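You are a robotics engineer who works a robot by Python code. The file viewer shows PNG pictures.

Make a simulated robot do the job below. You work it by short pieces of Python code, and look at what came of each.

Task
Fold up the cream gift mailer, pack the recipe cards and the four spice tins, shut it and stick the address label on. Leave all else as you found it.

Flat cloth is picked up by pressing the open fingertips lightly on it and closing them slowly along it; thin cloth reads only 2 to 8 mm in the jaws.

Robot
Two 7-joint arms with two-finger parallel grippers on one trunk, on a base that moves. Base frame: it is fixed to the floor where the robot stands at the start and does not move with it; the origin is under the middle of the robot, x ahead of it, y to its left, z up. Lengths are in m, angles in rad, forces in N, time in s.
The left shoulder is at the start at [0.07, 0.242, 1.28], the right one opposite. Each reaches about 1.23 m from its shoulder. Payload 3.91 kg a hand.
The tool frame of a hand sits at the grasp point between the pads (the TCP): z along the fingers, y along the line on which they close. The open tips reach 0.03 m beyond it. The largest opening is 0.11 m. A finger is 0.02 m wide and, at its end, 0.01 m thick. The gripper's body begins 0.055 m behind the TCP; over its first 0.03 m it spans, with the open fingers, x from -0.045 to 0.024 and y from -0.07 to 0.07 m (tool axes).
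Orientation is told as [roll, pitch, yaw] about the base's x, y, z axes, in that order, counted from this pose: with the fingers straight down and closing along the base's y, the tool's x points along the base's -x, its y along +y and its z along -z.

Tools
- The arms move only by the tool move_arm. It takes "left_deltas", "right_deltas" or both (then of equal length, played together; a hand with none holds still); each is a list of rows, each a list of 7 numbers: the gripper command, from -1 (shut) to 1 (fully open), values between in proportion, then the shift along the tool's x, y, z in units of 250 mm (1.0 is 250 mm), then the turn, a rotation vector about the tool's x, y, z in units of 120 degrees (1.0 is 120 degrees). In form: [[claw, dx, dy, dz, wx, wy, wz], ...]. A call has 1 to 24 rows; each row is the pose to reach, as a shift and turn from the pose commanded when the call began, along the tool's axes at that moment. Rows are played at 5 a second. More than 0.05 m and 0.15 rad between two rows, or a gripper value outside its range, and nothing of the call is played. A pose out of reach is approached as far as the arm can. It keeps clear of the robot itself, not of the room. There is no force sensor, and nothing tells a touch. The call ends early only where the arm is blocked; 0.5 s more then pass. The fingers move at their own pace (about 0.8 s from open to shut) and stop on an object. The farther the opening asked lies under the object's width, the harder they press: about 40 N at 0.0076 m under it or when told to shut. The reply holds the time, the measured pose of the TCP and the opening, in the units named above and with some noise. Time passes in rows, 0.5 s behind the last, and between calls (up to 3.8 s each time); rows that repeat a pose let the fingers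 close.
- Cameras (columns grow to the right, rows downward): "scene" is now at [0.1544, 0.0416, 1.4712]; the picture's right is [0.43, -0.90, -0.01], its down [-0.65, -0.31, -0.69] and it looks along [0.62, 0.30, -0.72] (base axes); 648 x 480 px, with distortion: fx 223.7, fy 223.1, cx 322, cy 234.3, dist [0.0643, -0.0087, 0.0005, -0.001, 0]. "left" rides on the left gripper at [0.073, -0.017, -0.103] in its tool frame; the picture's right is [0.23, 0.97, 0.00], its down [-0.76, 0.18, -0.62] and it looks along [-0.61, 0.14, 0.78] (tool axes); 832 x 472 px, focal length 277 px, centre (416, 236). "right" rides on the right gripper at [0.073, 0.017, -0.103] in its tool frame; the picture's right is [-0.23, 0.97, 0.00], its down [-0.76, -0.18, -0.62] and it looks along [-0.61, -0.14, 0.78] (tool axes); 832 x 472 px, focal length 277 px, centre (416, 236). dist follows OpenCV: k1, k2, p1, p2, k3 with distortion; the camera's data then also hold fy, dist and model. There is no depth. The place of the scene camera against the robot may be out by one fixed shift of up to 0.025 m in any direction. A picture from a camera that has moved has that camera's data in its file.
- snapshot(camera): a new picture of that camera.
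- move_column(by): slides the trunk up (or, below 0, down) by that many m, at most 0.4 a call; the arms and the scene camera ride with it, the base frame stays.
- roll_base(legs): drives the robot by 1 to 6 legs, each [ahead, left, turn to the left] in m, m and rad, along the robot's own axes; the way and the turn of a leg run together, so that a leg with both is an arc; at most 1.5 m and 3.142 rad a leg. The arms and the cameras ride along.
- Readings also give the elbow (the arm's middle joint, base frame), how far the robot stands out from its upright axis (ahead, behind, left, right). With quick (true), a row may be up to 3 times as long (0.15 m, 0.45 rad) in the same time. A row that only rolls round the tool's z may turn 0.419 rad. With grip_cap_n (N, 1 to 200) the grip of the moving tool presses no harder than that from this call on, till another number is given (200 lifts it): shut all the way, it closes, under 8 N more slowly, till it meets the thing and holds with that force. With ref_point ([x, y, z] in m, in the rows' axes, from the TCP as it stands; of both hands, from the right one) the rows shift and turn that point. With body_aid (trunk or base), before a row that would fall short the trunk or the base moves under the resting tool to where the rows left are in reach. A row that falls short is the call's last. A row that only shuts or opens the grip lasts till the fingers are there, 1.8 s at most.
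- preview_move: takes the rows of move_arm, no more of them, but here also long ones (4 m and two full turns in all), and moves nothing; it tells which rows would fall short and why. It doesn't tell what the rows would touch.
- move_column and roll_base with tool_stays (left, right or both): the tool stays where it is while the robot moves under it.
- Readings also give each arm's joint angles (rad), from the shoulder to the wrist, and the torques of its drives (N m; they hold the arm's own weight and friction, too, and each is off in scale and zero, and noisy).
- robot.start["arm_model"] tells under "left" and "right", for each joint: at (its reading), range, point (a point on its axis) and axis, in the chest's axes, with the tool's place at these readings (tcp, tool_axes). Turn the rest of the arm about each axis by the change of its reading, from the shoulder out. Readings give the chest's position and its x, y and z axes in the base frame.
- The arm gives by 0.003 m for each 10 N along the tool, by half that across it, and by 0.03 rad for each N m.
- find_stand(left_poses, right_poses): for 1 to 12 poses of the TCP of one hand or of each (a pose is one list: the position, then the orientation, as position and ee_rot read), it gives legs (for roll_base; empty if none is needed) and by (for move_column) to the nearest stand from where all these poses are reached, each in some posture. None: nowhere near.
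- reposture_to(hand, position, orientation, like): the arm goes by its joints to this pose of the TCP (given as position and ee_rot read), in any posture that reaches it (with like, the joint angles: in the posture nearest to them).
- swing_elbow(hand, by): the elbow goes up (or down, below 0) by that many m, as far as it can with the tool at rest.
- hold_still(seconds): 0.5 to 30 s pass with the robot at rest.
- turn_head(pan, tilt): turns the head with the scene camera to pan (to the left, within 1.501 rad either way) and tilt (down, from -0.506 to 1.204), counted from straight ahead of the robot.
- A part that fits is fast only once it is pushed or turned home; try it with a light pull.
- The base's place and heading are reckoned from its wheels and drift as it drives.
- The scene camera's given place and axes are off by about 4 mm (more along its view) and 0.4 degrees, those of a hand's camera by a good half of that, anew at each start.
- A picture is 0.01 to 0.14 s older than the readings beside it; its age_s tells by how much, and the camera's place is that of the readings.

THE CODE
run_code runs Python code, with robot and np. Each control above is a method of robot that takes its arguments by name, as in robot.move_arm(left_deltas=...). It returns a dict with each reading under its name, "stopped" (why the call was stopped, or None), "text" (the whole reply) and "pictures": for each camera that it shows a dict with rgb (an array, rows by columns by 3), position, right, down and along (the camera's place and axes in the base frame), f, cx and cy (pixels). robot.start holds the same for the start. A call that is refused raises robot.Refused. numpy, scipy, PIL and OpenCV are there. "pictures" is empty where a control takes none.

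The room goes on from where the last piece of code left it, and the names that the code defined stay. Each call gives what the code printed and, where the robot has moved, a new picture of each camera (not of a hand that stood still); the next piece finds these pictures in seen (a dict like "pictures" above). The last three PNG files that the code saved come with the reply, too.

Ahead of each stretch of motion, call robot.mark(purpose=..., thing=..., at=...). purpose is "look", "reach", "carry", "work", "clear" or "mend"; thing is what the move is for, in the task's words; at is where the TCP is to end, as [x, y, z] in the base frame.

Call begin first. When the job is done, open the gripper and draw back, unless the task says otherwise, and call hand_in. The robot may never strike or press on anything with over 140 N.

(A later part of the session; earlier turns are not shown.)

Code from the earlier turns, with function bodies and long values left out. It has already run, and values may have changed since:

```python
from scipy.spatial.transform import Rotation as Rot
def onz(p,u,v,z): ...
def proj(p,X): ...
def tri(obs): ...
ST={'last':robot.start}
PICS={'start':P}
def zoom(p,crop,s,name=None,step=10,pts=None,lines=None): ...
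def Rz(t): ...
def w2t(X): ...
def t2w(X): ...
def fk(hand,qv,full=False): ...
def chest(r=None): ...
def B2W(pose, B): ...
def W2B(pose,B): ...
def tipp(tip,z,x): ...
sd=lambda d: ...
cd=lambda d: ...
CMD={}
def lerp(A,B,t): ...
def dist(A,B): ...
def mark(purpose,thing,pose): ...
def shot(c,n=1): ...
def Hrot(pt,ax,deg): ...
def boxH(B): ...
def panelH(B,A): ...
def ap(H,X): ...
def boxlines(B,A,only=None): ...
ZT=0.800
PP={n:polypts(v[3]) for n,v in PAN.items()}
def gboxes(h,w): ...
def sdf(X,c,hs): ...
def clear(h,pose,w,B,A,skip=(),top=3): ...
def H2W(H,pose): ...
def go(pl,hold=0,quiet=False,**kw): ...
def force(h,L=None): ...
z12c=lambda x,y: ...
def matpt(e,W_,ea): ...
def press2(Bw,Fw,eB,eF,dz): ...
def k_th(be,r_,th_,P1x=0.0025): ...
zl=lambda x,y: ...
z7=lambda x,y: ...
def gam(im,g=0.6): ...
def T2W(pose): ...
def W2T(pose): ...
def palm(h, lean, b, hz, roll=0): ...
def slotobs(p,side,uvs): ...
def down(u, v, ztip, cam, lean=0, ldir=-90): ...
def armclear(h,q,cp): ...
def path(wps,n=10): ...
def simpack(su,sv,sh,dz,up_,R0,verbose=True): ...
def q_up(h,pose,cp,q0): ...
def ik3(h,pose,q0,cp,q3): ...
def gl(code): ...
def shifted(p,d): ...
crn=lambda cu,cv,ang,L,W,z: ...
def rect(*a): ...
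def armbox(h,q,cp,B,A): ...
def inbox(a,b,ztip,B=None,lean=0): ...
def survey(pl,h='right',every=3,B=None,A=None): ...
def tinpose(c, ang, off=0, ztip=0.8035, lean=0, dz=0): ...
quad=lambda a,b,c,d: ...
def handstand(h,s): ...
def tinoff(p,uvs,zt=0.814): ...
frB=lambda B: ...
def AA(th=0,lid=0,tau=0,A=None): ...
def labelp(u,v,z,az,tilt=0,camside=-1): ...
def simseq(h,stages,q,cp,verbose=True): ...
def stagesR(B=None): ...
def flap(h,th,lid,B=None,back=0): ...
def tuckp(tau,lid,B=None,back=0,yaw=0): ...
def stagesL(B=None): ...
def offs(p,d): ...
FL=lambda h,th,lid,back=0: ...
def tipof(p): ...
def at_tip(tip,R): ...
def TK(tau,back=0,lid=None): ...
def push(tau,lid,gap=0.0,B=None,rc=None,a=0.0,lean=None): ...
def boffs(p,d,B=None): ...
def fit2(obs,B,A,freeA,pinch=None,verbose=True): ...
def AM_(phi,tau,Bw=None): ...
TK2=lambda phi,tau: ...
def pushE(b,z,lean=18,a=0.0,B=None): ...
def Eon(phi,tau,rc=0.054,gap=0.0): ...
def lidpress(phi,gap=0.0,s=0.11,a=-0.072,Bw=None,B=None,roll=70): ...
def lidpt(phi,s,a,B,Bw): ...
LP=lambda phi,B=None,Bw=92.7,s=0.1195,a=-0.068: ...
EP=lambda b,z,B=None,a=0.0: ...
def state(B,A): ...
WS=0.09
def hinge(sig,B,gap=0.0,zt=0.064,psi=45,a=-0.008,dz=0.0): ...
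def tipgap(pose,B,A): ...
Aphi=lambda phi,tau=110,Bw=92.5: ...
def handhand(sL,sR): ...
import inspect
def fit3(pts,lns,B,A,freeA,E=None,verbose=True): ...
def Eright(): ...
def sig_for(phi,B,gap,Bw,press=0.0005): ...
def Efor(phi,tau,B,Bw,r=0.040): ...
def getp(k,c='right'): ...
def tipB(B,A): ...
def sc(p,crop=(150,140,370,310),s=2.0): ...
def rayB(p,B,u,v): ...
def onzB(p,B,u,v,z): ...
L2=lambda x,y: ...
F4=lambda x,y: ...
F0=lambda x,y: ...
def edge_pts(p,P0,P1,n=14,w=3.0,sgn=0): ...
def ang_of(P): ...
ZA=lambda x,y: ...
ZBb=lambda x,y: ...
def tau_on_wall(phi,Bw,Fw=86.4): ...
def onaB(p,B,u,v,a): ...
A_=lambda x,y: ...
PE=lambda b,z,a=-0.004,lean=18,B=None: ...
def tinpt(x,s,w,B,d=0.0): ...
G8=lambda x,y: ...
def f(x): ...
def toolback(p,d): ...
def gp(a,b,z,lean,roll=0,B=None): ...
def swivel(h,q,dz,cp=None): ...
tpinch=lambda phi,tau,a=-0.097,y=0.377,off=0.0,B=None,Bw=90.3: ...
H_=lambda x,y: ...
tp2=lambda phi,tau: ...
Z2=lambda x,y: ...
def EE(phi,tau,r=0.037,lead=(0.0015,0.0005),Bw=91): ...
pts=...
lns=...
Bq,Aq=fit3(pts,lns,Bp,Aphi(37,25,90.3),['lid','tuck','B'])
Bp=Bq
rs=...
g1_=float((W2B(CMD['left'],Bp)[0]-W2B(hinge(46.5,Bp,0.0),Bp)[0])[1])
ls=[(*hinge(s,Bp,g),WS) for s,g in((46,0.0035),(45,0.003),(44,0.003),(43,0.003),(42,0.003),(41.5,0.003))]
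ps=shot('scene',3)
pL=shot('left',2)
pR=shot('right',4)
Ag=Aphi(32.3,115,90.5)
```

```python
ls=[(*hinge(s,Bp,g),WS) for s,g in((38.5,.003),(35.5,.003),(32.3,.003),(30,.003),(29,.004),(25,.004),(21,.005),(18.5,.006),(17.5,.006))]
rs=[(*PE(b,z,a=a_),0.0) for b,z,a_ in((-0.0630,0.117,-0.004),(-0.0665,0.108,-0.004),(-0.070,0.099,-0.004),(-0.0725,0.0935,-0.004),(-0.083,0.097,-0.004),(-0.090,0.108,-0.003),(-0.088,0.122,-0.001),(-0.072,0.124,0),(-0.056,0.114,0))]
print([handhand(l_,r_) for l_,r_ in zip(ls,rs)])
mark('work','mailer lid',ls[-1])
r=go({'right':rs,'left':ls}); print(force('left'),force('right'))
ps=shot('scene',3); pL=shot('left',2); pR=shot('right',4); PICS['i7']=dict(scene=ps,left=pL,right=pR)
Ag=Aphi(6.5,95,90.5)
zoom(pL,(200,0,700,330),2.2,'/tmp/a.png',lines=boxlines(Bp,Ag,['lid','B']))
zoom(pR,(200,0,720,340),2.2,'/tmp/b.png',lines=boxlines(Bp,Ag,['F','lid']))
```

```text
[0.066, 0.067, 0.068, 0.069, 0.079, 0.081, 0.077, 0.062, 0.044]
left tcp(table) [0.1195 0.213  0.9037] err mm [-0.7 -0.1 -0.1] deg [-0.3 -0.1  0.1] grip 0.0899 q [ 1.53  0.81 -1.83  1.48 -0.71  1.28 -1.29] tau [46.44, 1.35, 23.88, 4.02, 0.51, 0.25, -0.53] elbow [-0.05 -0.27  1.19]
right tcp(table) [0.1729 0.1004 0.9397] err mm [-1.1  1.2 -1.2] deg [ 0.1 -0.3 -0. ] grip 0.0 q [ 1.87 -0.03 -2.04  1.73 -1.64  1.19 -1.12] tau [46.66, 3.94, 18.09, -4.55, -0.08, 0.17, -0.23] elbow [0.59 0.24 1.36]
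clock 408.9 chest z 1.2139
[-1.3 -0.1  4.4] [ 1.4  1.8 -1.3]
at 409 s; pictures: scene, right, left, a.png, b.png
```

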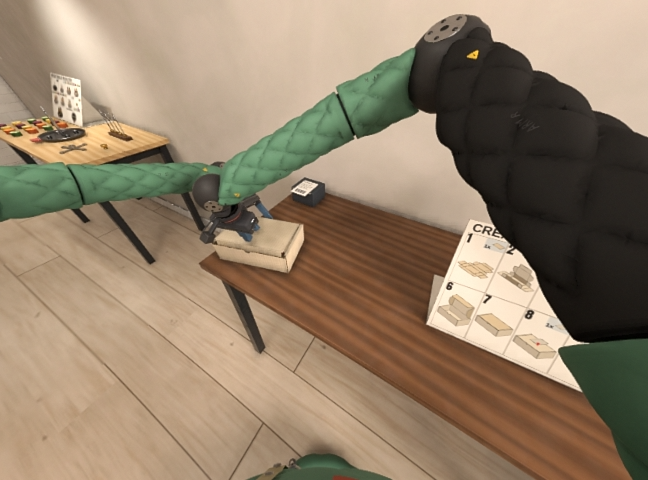

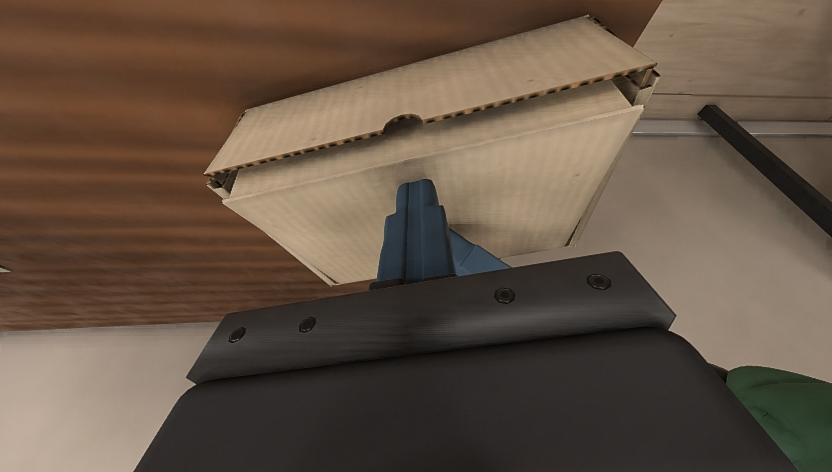

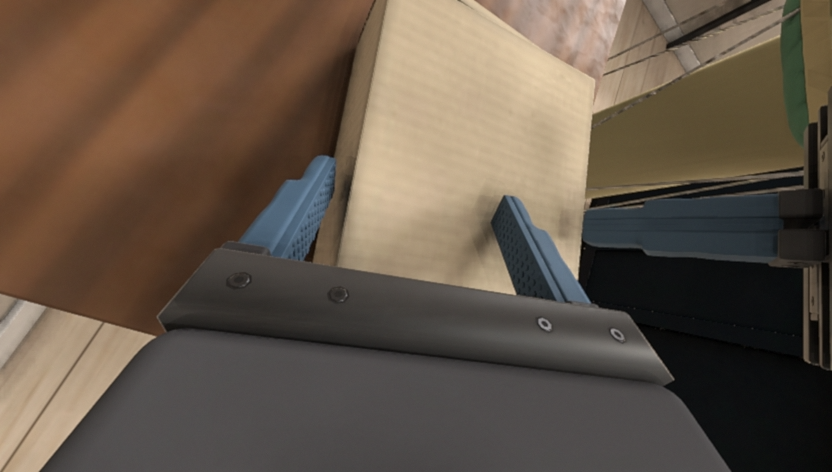

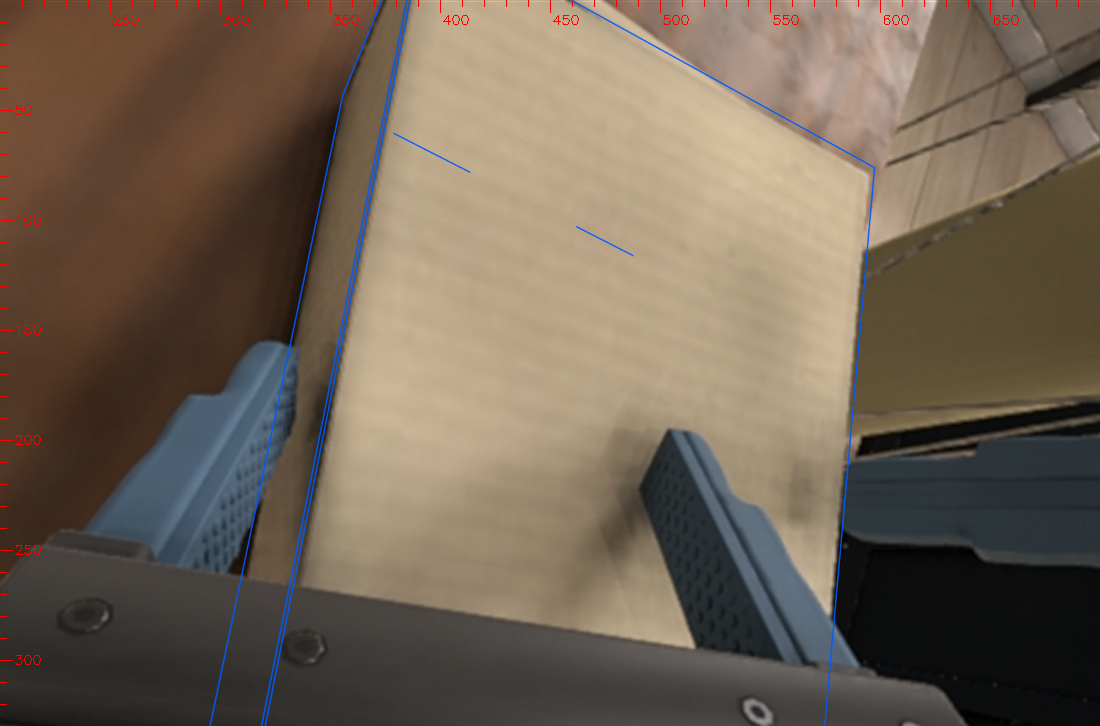

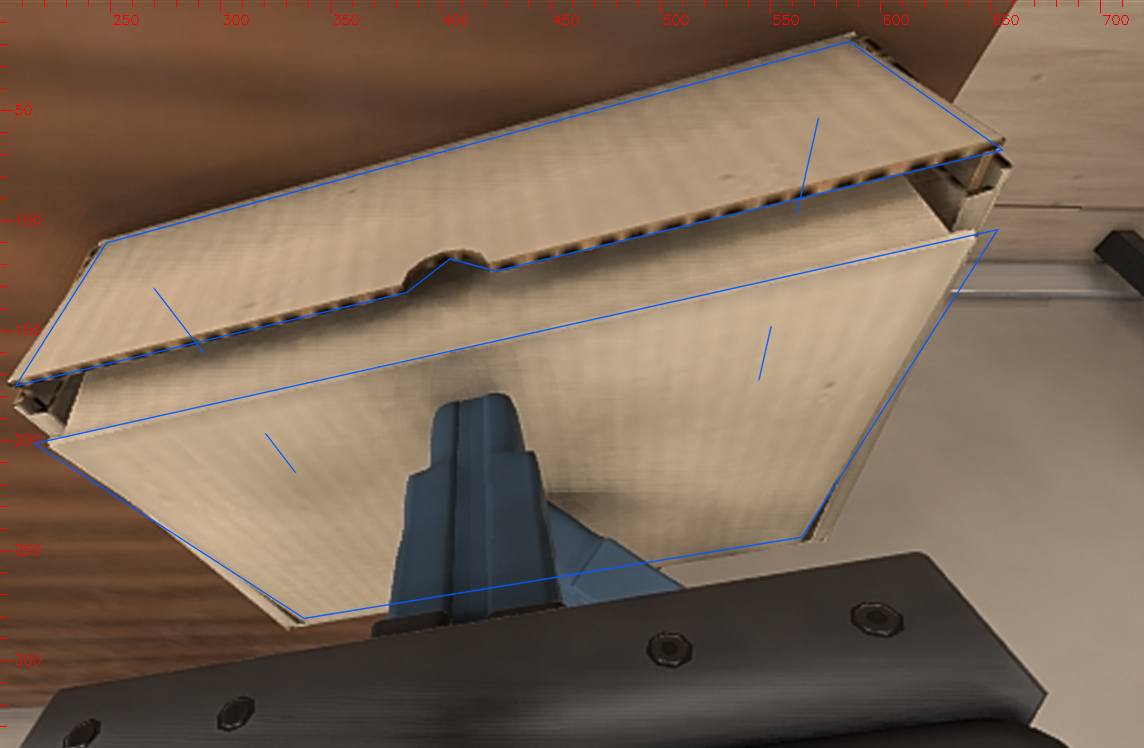

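```python
P1=PE(-0.054,0.0925,a=0.0); P2=PE(-0.054,0.0835,a=0.0)
mark('work','mailer lid',P2)
r=go({'right':[(*lerp(CMD['right'],P1,0.55)[:2],0.0),(*P1,0.0)]},quiet=True)
print(force('right'),'E',np.round(W2B((Eright(),np.eye(3)),Bp)[0],4))
if force('right')[2]<8:
    r=go({'right':[(*lerp(P1,P2,0.6)[:2],0.0),(*P2,0.0)]})
    print(force('left'),force('right'),'E',np.round(W2B((Eright(),np.eye(3)),Bp)[0],4))
ps=shot('scene',3); pL=shot('left',2); pR=shot('right',4); PICS['i8']=dict(scene=ps,left=pL,right=pR)
Ag=Aphi(0,90,90)
zoom(ps,(190,170,320,290),7,'/tmp/a.png')
zoom(pL,(200,0,700,330),2.2,'/tmp/b.png',lines=boxlines(Bp,Ag,['lid','B']))
zoom(dict(pR,rgb=gam(pR['rgb'],0.8)),(170,0,720,340),2.2,'/tmp/c.png')
```

```text
[-1.   1.3  0.4] E [-0.0001 -0.0543  0.0919]
left tcp(table) [0.1194 0.212  0.9028] err mm [-0.8 -1.1 -1. ] deg [-0.1 -0.  -0. ] grip 0.0899 q [ 1.53  0.82 -1.83  1.48 -0.72  1.28 -1.29] tau [48.15, 1.16, 25.11, 3.08, 1.51, 0.43, -0.42] elbow [-0.05 -0.27  1.19]
right tcp(table) [0.1733 0.1007 0.9117] err mm [-0.2 -0.3  1.3] deg [ 0.2 -0.2 -0.1] grip 0.0 q [ 1.85 -0.04 -2.07  1.72 -1.67  1.16 -1.11] tau [44.36, 2.34, 13.2, -5.27, 0.33, -0.48, -0.35] elbow [0.58 0.24 1.34]
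clock 410.3 chest z 1.212
[-0.6 -0.7  1.6] [ 4.5 -0.4  7.1] E [-0.0001 -0.0542  0.0848]
at 410 s; pictures: scene, right, a.png, b.png, c.png
```

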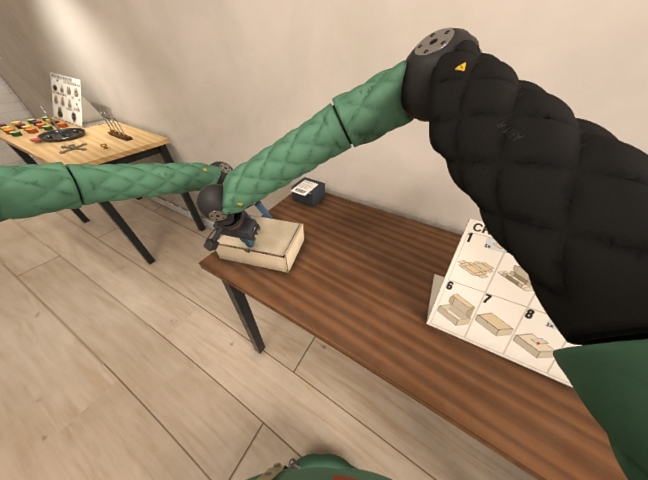

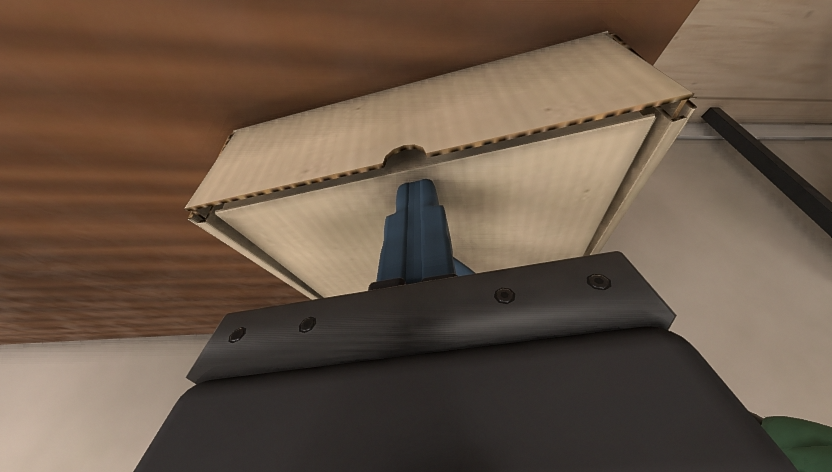

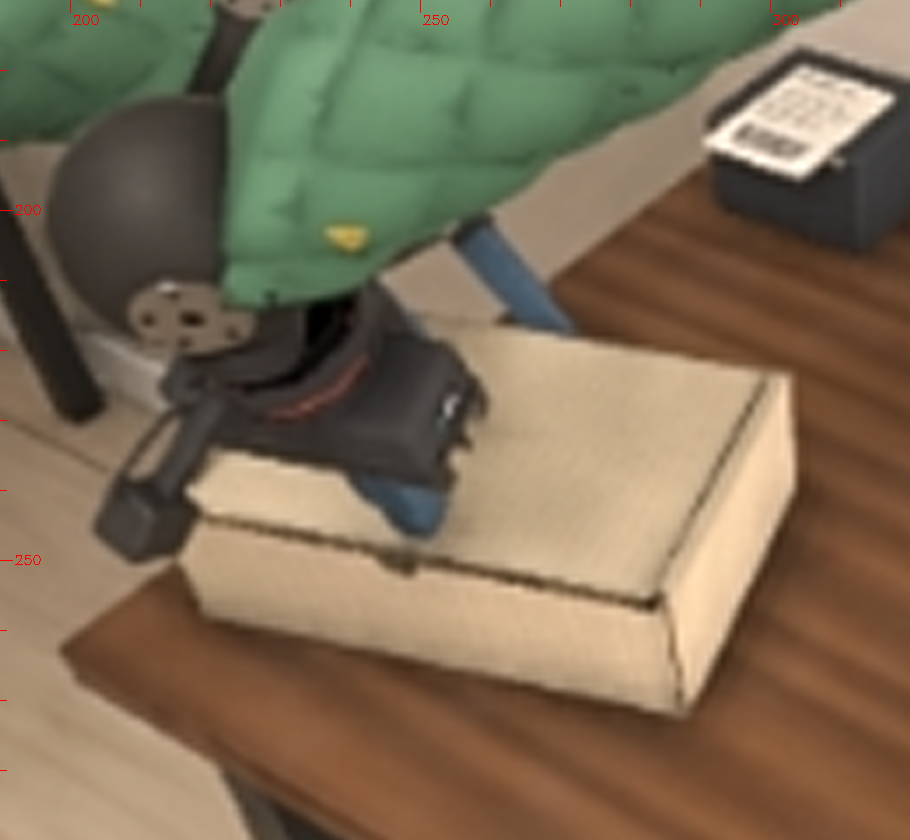

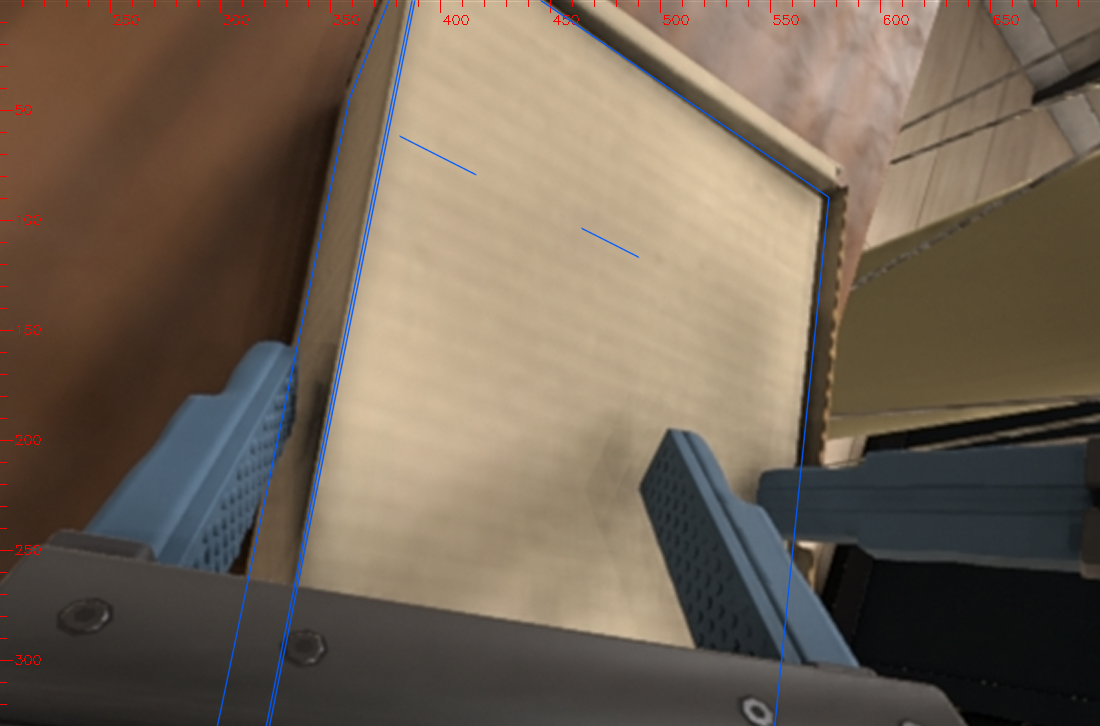

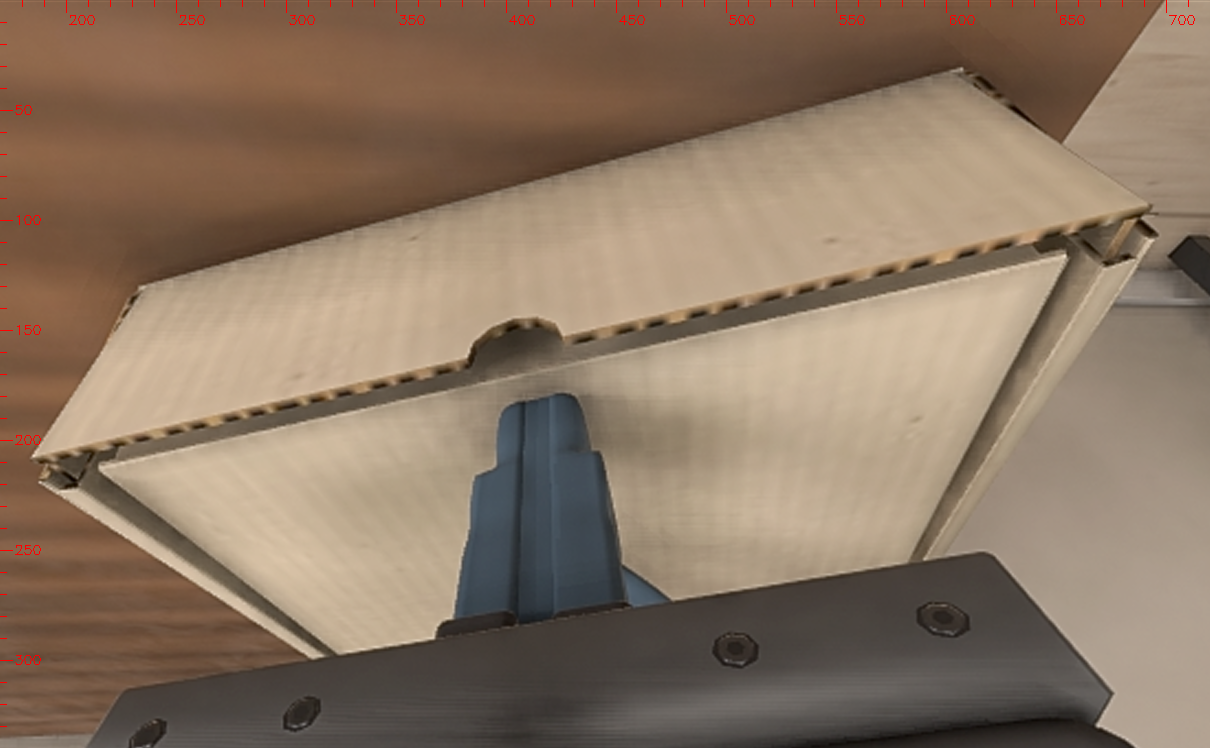

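```python
rs=[(*PE(b,z,a=0.0),0.0) for b,z in((-0.060,0.096),(-0.084,0.100),(-0.099,0.084),(-0.097,0.064),(-0.088,0.0625),(-0.081,0.0625),(-0.0765,0.0625))]
mark('work','mailer front wall',rs[-1])
r=go({'right':rs}); print(force('left'),force('right'),'E',np.round(W2B((Eright(),np.eye(3)),Bp)[0],4))
ps=shot('scene',3); pL=shot('left',2); pR=shot('right',4); PICS['i9']=dict(scene=ps,left=pL,right=pR)
zoom(ps,(190,170,320,290),7,'/tmp/a.png')
zoom(pL,(200,0,700,330),2.2,'/tmp/b.png',lines=boxlines(Bp,Ag,['lid','B']))
zoom(dict(pR,rgb=gam(pR['rgb'],0.8)),(170,60,760,340),2.1,'/tmp/c.png')
```

```text
left tcp(table) [0.1191 0.2131 0.9032] err mm [-1.1 -0.  -0.6] deg [0.3 0.2 0.2] grip 0.0905 q [ 1.53  0.82 -1.83  1.48 -0.72  1.27 -1.3 ] tau [46.26, 3.24, 24.15, 6.81, 1.84, 1.42, -0.28] elbow [-0.05 -0.27  1.19]
right tcp(table) [0.1804 0.0763 0.8865] err mm [ 1.1 -3.  -2.9] deg [-0.2 -0.2  0. ] grip 0.0 q [ 1.83 -0.06 -2.09  1.74 -1.7   1.15 -1.05] tau [47.32, 8.22, 13.83, -5.64, -1.15, 0.81, -0.29] elbow [0.57 0.24 1.33]
clock 412.2 chest z 1.2144
[-4.1  7.7  0.5] [ 0.3 -5.6  1.3] E [ 0.0004 -0.0798  0.0595]
at 412 s; pictures: scene, right, a.png, b.png, c.png
```

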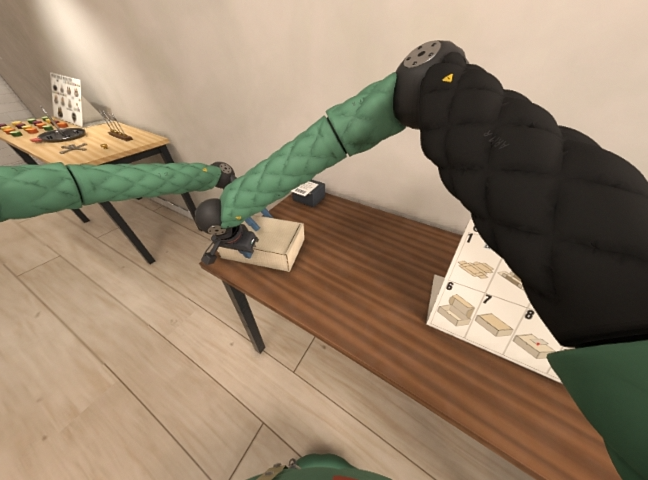

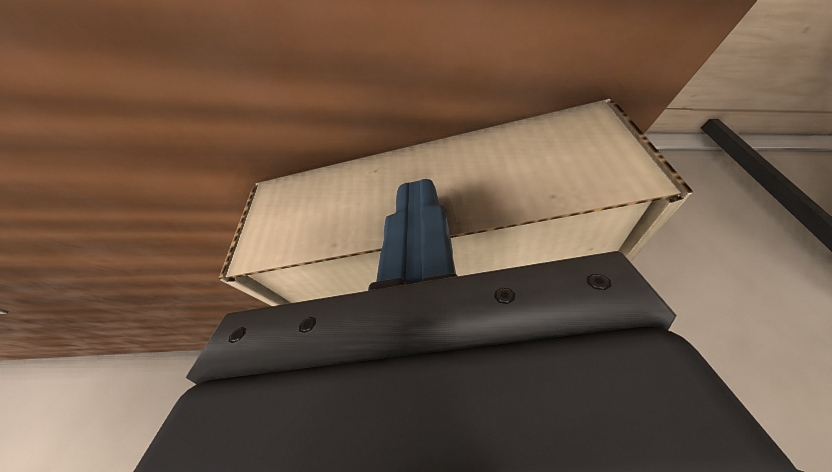

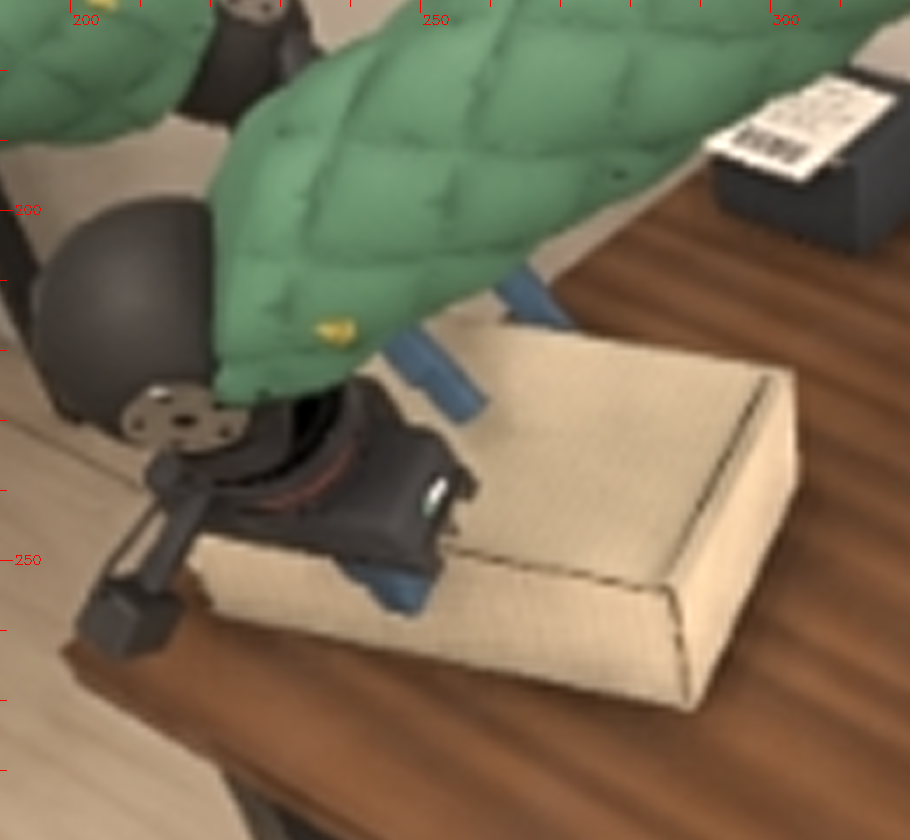

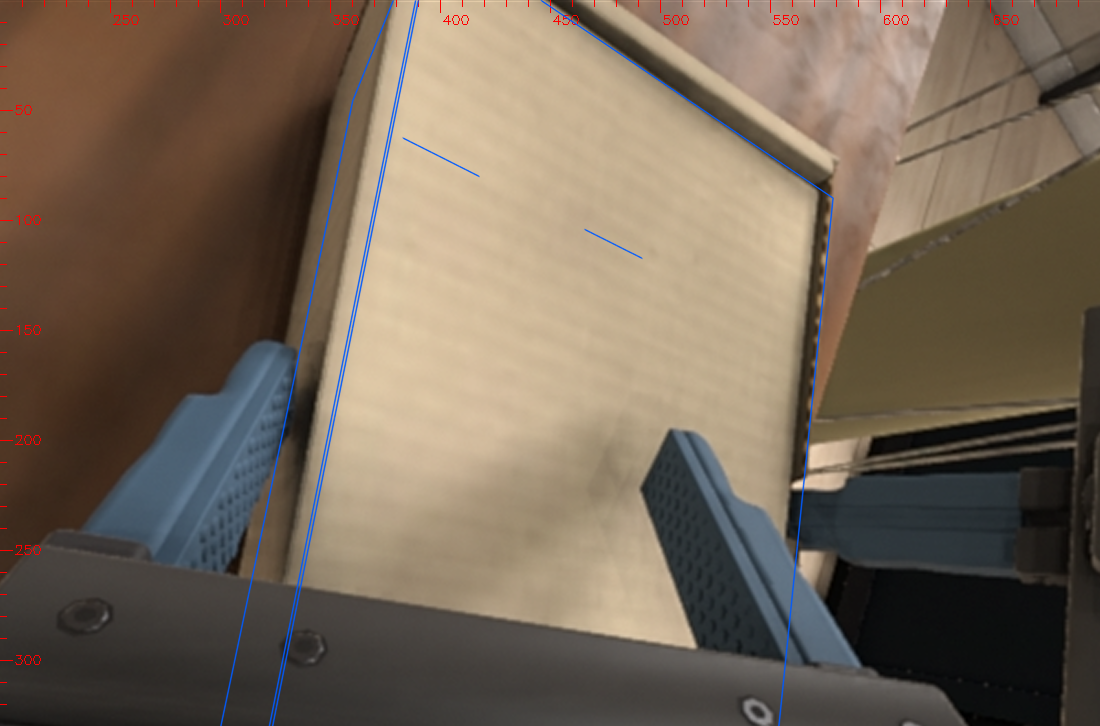

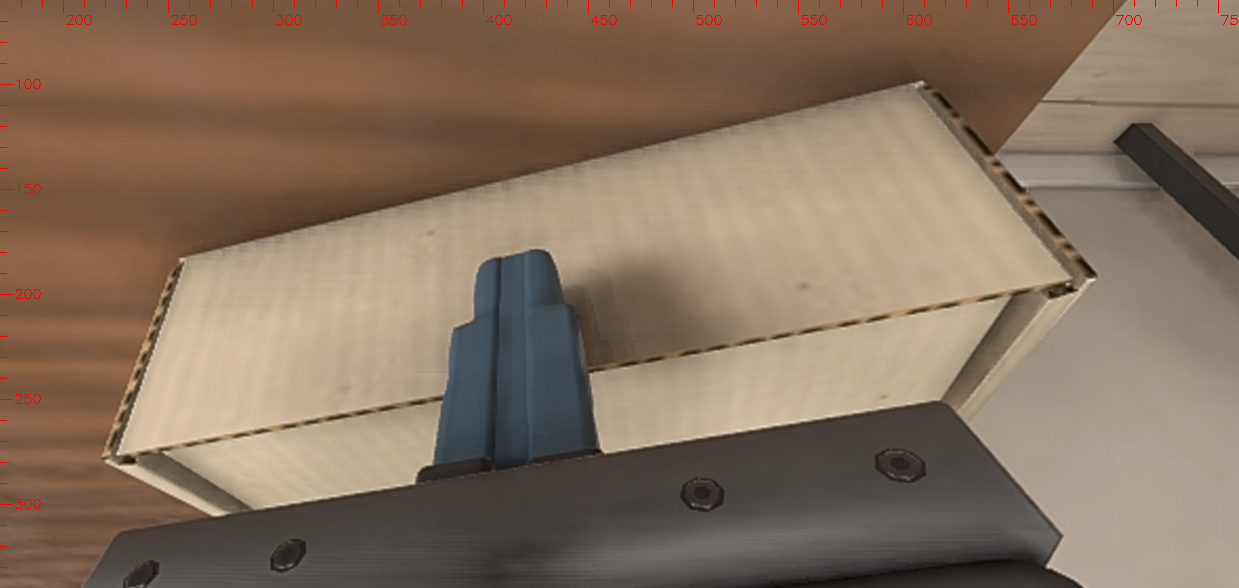

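```python
pS7=PICS['h7']['scene']
zoom(dict(rgb=gam(pS7['rgb'],0.8)),(280,168,336,214),18,'/tmp/a.png',step=2)
zoom(dict(rgb=gam(PICS['f0']['right']['rgb'],0.7)),(185,215,315,315),8,'/tmp/b.png',step=5)
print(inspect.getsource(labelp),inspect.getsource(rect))
for k,v in PICS.items():
    ps_=v if isinstance(v,dict) and 'rgb' not in v else ({'p':v} if isinstance(v,dict) else {})
    for c_,p in ps_.items():
        if p['rgb'].shape[1]!=832: continue
        X=t2w([0.115,0.52,0.874]); uv=proj(p,X); d=np.linalg.norm(X-p['position'])
        if 0<uv[0]<832 and 0<uv[1]<260: print(k,c_,np.round(uv),round(d,2))
```

```text
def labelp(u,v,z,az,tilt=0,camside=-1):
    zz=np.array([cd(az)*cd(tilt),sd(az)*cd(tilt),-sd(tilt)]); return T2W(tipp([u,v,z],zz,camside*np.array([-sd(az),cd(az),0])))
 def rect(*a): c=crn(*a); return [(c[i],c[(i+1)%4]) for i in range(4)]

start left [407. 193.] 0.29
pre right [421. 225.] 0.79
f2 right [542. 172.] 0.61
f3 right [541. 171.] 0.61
at 412 s; pictures: a.png, b.png
```

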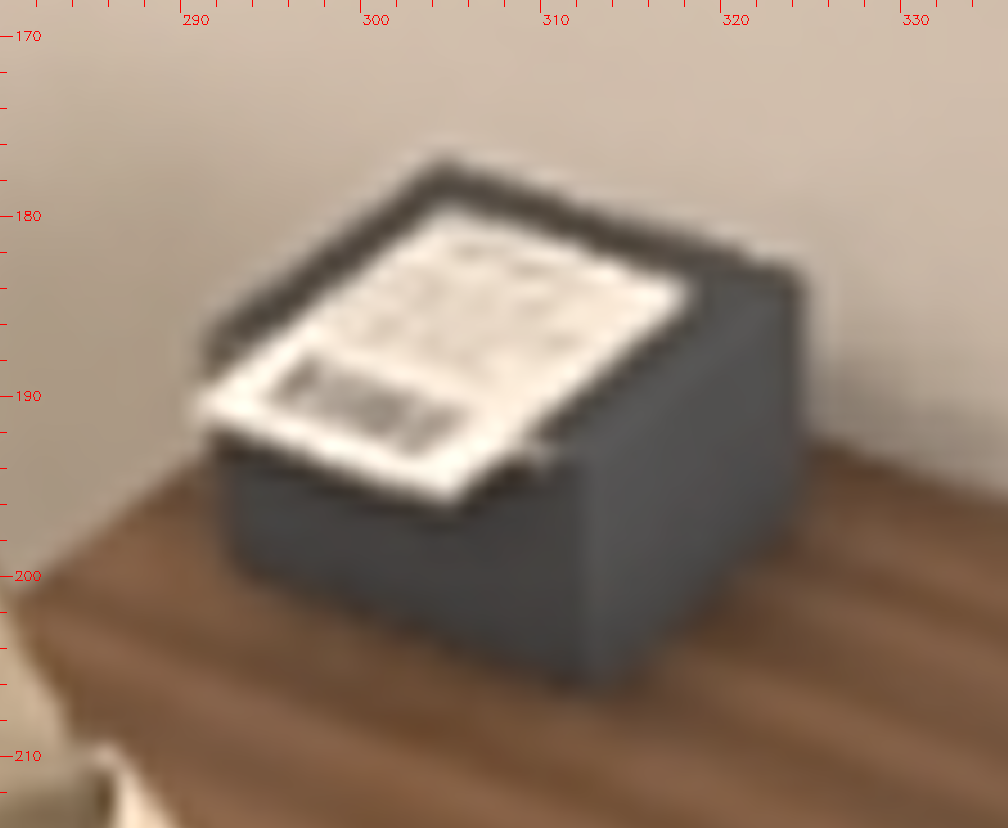

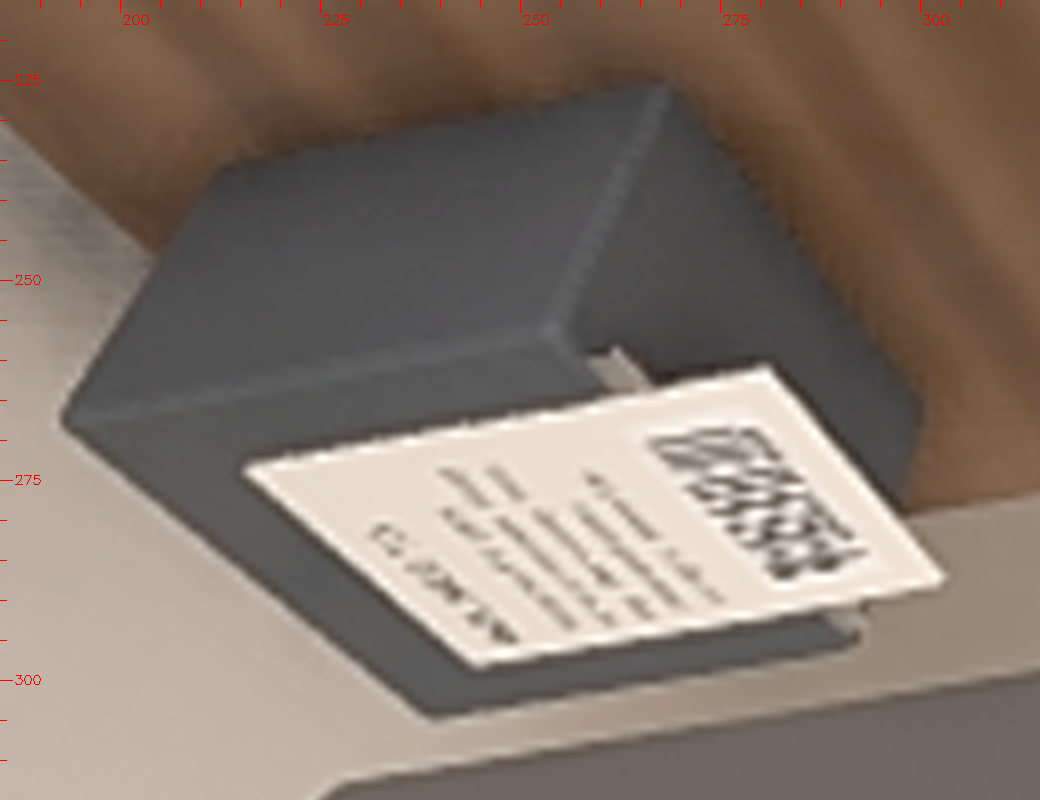

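```python
pf=PICS['f0']['right']; Z8=lambda x,y:(185+x/8,215+y/8)
LC={}
for nm,s_,f_ in(('FL',(290.6,190.7),Z8(947,579)),('FR',(305.0,196.2),Z8(768,366)),('BR',(318.4,184.3),Z8(242,469)),('BL',(304.7,179.4),Z8(480,668))):
    X,e=tri([(pS7,*s_),(pf,*f_)]); LC[nm]=w2t(X); print(nm,np.round(w2t(X),4),np.round(e,4),'f0 on z=.873',np.round(w2t(onz(pf,*f_,0.873)),4))
for nm,f_,z in(('lipR',Z8(616,347),0.872),('lipL',Z8(866,630),0.872),('dispFR top',Z8(548,325),0.871),('dispFR bot',Z8(670,82),0.8),('dispFL top',Z8(858,645),0.871),('dispFL bot',Z8(925,410),0.8)): print(nm,np.round(w2t(onz(pf,*f_,z)),4))
p=PICS['start']['left']; zoom(dict(rgb=gam(p['rgb'],0.8)),(300,100,540,290),5,'/tmp/a.png')
```

```text
FL [0.0846 0.4517 0.8781] [0.0018 0.0018] f0 on z=.873 [0.0755 0.458  0.873 ]
FR [0.159  0.4512 0.8757] [0.0033 0.0033] f0 on z=.873 [0.1518 0.4563 0.873 ]
BR [0.1617 0.5608 0.8798] [0.0028 0.0028] f0 on z=.873 [0.1512 0.5729 0.873 ]
BL [0.0922 0.5547 0.8864] [0.0011 0.0011] f0 on z=.873 [0.0738 0.5735 0.873 ]
lipR [0.1639 0.4818 0.872 ]
lipL [0.0613 0.4856 0.872 ]
dispFR top [0.1722 0.4912 0.871 ]
dispFR bot [0.171  0.4903 0.8   ]
dispFL top [0.055  0.4913 0.871 ]
dispFL bot [0.0538 0.493  0.8   ]
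at 412 s; pictures: a.png
```

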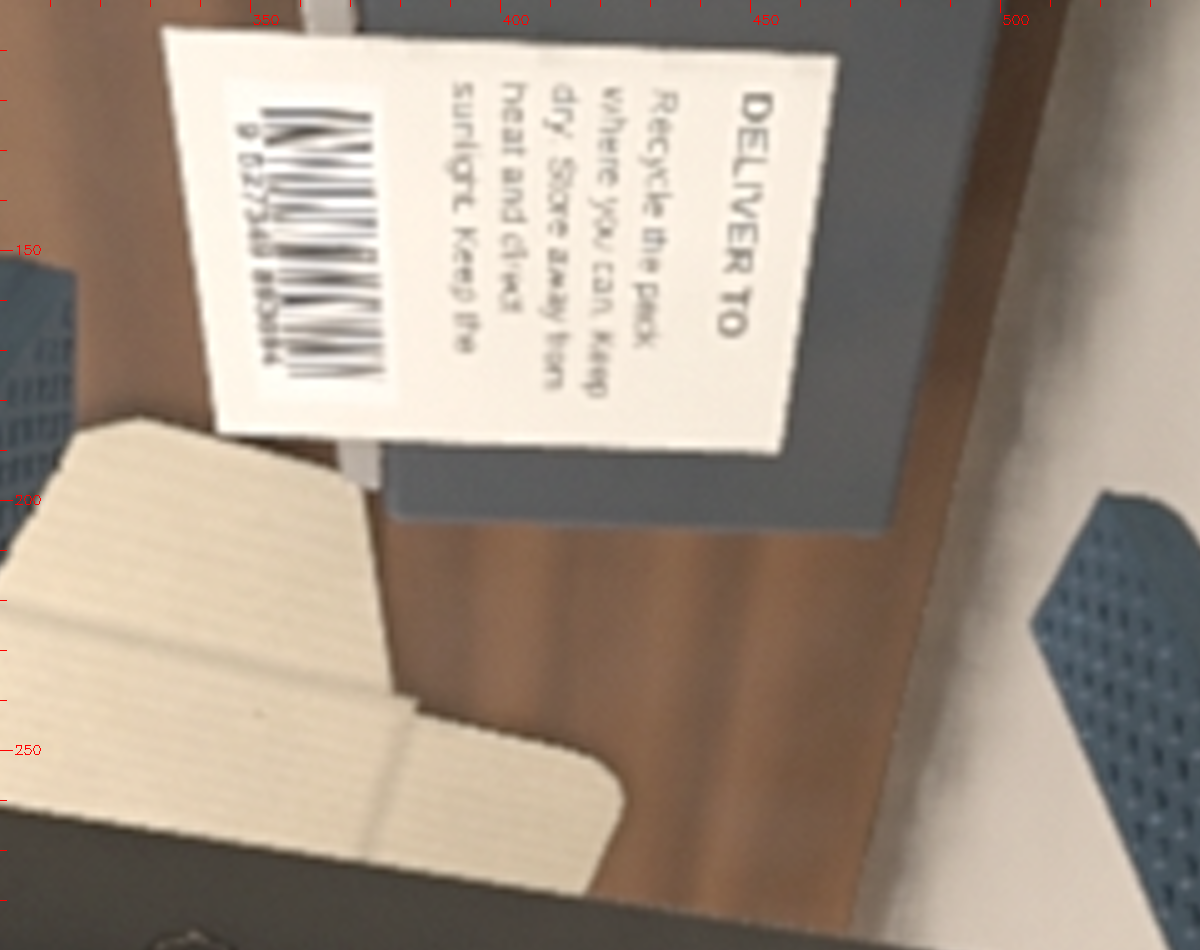

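```python
pts=[(pR,'F',[0.1247,-0.0812,0],170+183/2.1,60+259/2.1,1.5),(pR,'F',[-0.1247,-0.0812,0],170+918/2.1,60+84/2.1,1.5),(pR,'oR',[0.2089,-0.0812,0],170+104/2.1,60+459/2.1,1.5),(pR,'oL',[-0.2089,-0.0812,0],170+1094/2.1,60+277/2.1,1.5),
     (pL,'lid',[0.1178,0.3208,0],*Z2(819,191),1.5),(pL,'oR',[0.2089,-0.0812,0],*Z2(836,160),2)]
lns=[(pL,'B',[-0.05,0.1614,-0.001],[0.1,0.1614,-0.001],[Z2(287,580),Z2(399,5)],2)]
Bq,Aq=fit3(pts,lns,Bp,dict(Aphi(0,90,90),F=90),['lid','B']); Bp=Bq; Ap=dict(Aq,tuck=90,F=90); AC=dict(Aphi(0,90,90),F=90)
def Hm(pose): H=np.eye(4); H[:3,:3]=pose[1]; H[:3,3]=pose[0]; return H
def unH(H): return (H[:3,3].copy(),H[:3,:3].copy())
LW,LL=0.077,0.116
def labpose(u,v,z,yaw): return T2W((np.array([u,v,z]),Rz(np.radians(yaw))))     # label frame at its centre
def gripL(al,dx,dy,cs=1,back=0.0):
    zz=np.array([cd(al),sd(al),0]); return tipp(np.array([-LW/2+dx,-LL/2+dy,0])-back*zz,zz,cs*np.array([-sd(al),cd(al),0]))
def onlid(tilt,h,da=0,db=0,B=None):
    # label tilted about its far edge, that edge h above the lid
    R=Rot.from_euler('x',-tilt,degrees=True).as_matrix(); far=np.array([da,db+LL/2+0.001,0.0805+h]); return B2W((far-R@np.array([0,LL/2,0]),R),B or Bp)
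LAB=labpose(0.115,0.515,0.874,0)
def armwalls(h,q,B):
    pp,RR,pts_,axs=fk(h,q,True); cp=chest(); X=cp[0]+pts_@cp[1].T; t=np.linspace(0,1,40)[:,None]; F=X[3]*(1-t)+X[5]*t; rad=0.068*(1-t[:,0])+0.044*t[:,0]; rad[-1]=0.053
    Fb=np.array([W2B((f_,np.eye(3)),B)[0] for f_ in F]); d1=(sdf(Fb,np.array([0,0,0.042]),np.array([0.129,0.084,0.042]))-rad).min()
    d2=(sdf(w2t(F),np.array([0.64,0.315,ZT-0.0125]),np.array([0.64,0.315,0.0125]))-rad).min(); return round(float(d1),3),round(float(d2),3)
for cs in(1,-1):
  for al in(48,55,62):
    g=gripL(al,0.015,0.016,cs); pre=H2W(Hm(LAB),gripL(al,0.015,0.016,cs,0.05)); G=H2W(Hm(LAB),g); PLc=H2W(Hm(onlid(8,0)),g)
    up=offs(CMD['left'],[-0.03,0.02,0.06]); print('cs',cs,'al',al,'turn',np.round(dist(CMD['left'],pre),2))
    q=np.array(ST['last']['left_joint angles'])
    for nm,seq in(('pre',[up,offs(pre,[0,0,0.08]),pre]),('grasp',[G]),('place',[offs(G,[0,-0.03,0.09]),offs(PLc,[0,0,0.07]),PLc])):
        q=simseq('left',[(nm,seq)],q,chest()); print('       arm-box,table',armwalls('left',q,Bp),clear('left',seq[-1],0.01,Bp,AC,top=3))
```

```text
B [ 0.1532  0.1732 15.9601] {'lid': 88.8, 'B': 92.1} res [-0.  -0.3 -0.1 -1.1 -1.   2.   0.5  1.8  0.4  0.7 -0.4  0.4 -0.4  0.9]
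cs 1 al 48 turn [0.22 1.79]
pre      [ 1.24  0.59 -1.64  0.96  0.21  0.92 -0.47] err 0.000 margin J6 0.61 min|q6| 0.85 [ 0.01 -0.18  1.06]
Traceback (most recent call last):
  File "code273", line 25, in <module>
    q=simseq('left',[(nm,seq)],q,chest()); print('       arm-box,table',armwalls('left',q,Bp),clear('left',seq[-1],0.01,Bp,AC,top=3))
                                                                                              ~~~~~^^^^^^^^^^^^^^^^^^^^^^^^^^^^^^^^^
  File "code30", line 26, in clear
    Hs=panelH(B,A); out=[]; G=gboxes(h,w)
  File "code16", line 27, in panelH
    Hs[n]=boxH(B) if par is None else Hs[par]@Hrot(pt,ax,A.get(n,0))
          ~~~~^^^
  File "code16", line 21, in boxH
    H=Hm(Rz(TA+np.radians(B[2])),t2w([B[0],B[1],ZB]))
TypeError: Hm() takes 1 positional argument but 2 were given
at 412 s; pictures: none, as the robot has not moved
```

```python
def Hm(R,p):
    H=np.eye(4); H[:3,:3]=R; H[:3,3]=p; return H
HP=lambda pose:Hm(pose[1],pose[0])
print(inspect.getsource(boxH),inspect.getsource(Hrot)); print(tipB(Bp,Aphi(0,90,90)))
for cs in(1,-1):
  for al in(48,55,62):
    g=gripL(al,0.015,0.016,cs); pre=H2W(HP(LAB),gripL(al,0.015,0.016,cs,0.05)); G=H2W(HP(LAB),g); PLc=H2W(HP(onlid(8,0)),g)
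    up=offs(CMD['left'],[-0.03,0.02,0.06]); print('cs',cs,'al',al,'turn',np.round(dist(CMD['left'],pre),2))
    q=np.array(ST['last']['left_joint angles'])
    for nm,seq in(('pre',[up,offs(pre,[0,0,0.08]),pre]),('grasp',[G]),('place',[offs(G,[0,-0.03,0.09]),offs(PLc,[0,0,0.07]),PLc])):
        q=simseq('left',[(nm,seq)],q,chest()); print('       arm-box,table',armwalls('left',q,Bp),clear('left',seq[-1],0.01,Bp,AC,top=3))
```

```text
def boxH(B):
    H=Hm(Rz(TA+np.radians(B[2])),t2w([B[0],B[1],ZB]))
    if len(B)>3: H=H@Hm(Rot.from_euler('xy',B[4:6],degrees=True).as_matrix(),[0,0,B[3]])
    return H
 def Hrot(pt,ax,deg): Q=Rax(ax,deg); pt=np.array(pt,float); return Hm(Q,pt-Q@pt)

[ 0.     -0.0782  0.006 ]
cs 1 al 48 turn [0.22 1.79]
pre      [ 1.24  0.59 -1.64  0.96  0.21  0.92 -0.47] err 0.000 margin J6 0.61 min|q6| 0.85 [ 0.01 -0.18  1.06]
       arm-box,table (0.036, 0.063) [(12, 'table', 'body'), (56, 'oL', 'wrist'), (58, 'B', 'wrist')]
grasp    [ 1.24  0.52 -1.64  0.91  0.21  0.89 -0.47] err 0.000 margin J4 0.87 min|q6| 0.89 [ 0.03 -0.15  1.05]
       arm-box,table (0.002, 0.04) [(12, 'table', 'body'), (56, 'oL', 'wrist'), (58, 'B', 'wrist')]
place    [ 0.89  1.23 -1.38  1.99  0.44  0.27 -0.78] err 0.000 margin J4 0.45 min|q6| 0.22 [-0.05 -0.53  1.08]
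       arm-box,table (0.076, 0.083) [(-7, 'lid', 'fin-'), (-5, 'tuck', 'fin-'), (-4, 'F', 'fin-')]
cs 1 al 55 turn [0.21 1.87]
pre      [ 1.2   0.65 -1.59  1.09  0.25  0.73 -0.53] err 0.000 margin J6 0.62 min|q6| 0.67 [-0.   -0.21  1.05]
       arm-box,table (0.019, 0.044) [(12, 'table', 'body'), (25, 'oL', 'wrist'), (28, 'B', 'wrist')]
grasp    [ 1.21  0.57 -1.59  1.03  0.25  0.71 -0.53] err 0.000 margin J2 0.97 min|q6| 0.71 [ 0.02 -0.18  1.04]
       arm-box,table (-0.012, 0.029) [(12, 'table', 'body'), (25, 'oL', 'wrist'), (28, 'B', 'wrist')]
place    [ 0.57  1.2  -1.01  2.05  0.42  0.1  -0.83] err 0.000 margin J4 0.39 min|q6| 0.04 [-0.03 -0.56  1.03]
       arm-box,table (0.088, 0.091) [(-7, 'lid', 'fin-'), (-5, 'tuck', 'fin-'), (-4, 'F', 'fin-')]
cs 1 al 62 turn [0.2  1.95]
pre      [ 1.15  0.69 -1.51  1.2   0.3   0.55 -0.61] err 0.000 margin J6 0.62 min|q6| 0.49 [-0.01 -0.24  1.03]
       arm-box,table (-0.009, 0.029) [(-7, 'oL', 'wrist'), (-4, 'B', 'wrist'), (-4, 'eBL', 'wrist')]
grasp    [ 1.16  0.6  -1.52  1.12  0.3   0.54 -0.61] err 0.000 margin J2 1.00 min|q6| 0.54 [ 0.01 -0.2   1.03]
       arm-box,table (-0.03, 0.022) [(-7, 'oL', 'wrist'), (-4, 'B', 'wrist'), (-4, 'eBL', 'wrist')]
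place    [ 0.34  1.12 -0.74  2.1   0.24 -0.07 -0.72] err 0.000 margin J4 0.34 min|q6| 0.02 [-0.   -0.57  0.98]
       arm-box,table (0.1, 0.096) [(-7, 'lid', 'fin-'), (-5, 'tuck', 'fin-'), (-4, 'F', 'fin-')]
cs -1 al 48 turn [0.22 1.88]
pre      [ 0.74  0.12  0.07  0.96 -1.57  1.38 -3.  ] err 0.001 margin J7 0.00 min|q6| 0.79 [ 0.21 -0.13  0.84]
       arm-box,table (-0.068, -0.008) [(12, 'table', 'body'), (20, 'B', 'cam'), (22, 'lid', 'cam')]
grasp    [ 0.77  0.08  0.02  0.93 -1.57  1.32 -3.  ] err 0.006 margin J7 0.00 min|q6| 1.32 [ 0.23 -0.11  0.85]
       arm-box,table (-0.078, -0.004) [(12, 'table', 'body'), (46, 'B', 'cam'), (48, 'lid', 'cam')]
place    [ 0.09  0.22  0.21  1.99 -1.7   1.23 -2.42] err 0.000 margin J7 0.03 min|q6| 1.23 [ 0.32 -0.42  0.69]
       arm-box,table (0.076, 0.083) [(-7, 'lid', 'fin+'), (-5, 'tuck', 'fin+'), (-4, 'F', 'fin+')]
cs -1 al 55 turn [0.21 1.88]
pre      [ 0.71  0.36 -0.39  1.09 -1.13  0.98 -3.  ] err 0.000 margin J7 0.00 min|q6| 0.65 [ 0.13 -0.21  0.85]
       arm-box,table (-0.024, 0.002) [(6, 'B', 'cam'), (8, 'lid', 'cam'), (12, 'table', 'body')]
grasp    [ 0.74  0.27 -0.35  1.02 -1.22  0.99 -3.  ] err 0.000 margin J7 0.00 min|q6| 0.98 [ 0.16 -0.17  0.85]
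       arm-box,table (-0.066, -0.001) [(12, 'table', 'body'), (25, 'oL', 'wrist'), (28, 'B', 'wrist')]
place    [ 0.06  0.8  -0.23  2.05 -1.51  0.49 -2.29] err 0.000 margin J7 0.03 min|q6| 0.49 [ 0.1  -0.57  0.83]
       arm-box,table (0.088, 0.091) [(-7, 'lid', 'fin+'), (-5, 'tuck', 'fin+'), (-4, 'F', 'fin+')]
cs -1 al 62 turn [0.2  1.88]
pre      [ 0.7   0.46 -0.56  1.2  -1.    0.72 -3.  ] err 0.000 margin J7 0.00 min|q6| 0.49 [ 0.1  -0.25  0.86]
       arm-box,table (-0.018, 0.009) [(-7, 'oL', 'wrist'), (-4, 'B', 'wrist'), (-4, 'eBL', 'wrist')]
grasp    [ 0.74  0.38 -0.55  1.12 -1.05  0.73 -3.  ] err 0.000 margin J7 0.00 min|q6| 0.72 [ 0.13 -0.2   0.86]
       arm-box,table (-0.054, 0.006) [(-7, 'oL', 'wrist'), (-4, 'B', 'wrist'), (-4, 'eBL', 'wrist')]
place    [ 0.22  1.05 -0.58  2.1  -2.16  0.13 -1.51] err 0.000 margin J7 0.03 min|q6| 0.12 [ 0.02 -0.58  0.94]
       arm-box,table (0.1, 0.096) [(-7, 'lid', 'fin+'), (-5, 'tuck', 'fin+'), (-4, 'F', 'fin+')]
at 412 s; pictures: none, as the robot has not moved
```

```python
for al in(36,40,44,48):
    g=gripL(al,0.013,0.014); pre=H2W(HP(LAB),gripL(al,0.013,0.014,1,0.05)); G=H2W(HP(LAB),g)
    q=np.array(ST['last']['left_joint angles'])
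    q=simseq('left',[('',[offs(CMD['left'],[-0.03,0.02,0.06]),offs(pre,[0,0,0.08]),pre,G])],q,chest(),verbose=False)
    o=[armwalls('left',q,Bp)[0],armwalls('left',swivel('left',q,0.08),Bp)[0],armwalls('left',swivel('left',q,0.15),Bp)[0]]
    print('al',al,np.round(q,2),'forearm-box (elbow +0,+8,+15 cm)',o)
    for tilt in(11,14,18):
        PLc=H2W(HP(onlid(tilt,0)),g); Hs=panelH(Bp,AC); G_=gboxes('left',0.001)
        X=(np.concatenate([ap(Hs[n],PP[n]) for n in('F','lid','sL','oL')])-PLc[0])@PLc[1]
        print('    tilt',tilt,{k:round(float(sdf(X,*G_[k]).min()*1000-1.2)) for k in('tip-','fin-','body','block','cam')})
```

```text
al 36 [ 1.26  0.4  -1.69  0.65  0.15  1.23 -0.39] forearm-box (elbow +0,+8,+15 cm) [0.014, 0.026, 0.027]
    tilt 11 {'tip-': 7, 'fin-': 2, 'body': -5, 'block': 35, 'cam': 30}
    tilt 14 {'tip-': 12, 'fin-': 8, 'body': -4, 'block': 37, 'cam': 30}
    tilt 18 {'tip-': 18, 'fin-': 15, 'body': -2, 'block': 39, 'cam': 30}
al 40 [ 1.26  0.45 -1.68  0.75  0.17  1.11 -0.41] forearm-box (elbow +0,+8,+15 cm) [0.013, 0.024, 0.026]
    tilt 11 {'tip-': 7, 'fin-': 2, 'body': -1, 'block': 40, 'cam': 28}
    tilt 14 {'tip-': 12, 'fin-': 8, 'body': 0, 'block': 41, 'cam': 28}
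    tilt 18 {'tip-': 19, 'fin-': 16, 'body': 2, 'block': 44, 'cam': 28}
al 44 [ 1.25  0.49 -1.66  0.84  0.19  1.   -0.44] forearm-box (elbow +0,+8,+15 cm) [0.009, 0.019, 0.022]
    tilt 11 {'tip-': 7, 'fin-': 3, 'body': 4, 'block': 44, 'cam': 26}
    tilt 14 {'tip-': 12, 'fin-': 8, 'body': 5, 'block': 46, 'cam': 26}
    tilt 18 {'tip-': 19, 'fin-': 16, 'body': 8, 'block': 49, 'cam': 27}
al 48 [ 1.24  0.52 -1.64  0.91  0.21  0.89 -0.47] forearm-box (elbow +0,+8,+15 cm) [0.004, 0.012, 0.017]
    tilt 11 {'tip-': 7, 'fin-': 3, 'body': 9, 'block': 48, 'cam': 25}
    tilt 14 {'tip-': 12, 'fin-': 8, 'body': 11, 'block': 50, 'cam': 26}
    tilt 18 {'tip-': 19, 'fin-': 16, 'body': 13, 'block': 53, 'cam': 27}
at 412 s; pictures: none, as the robot has not moved
```

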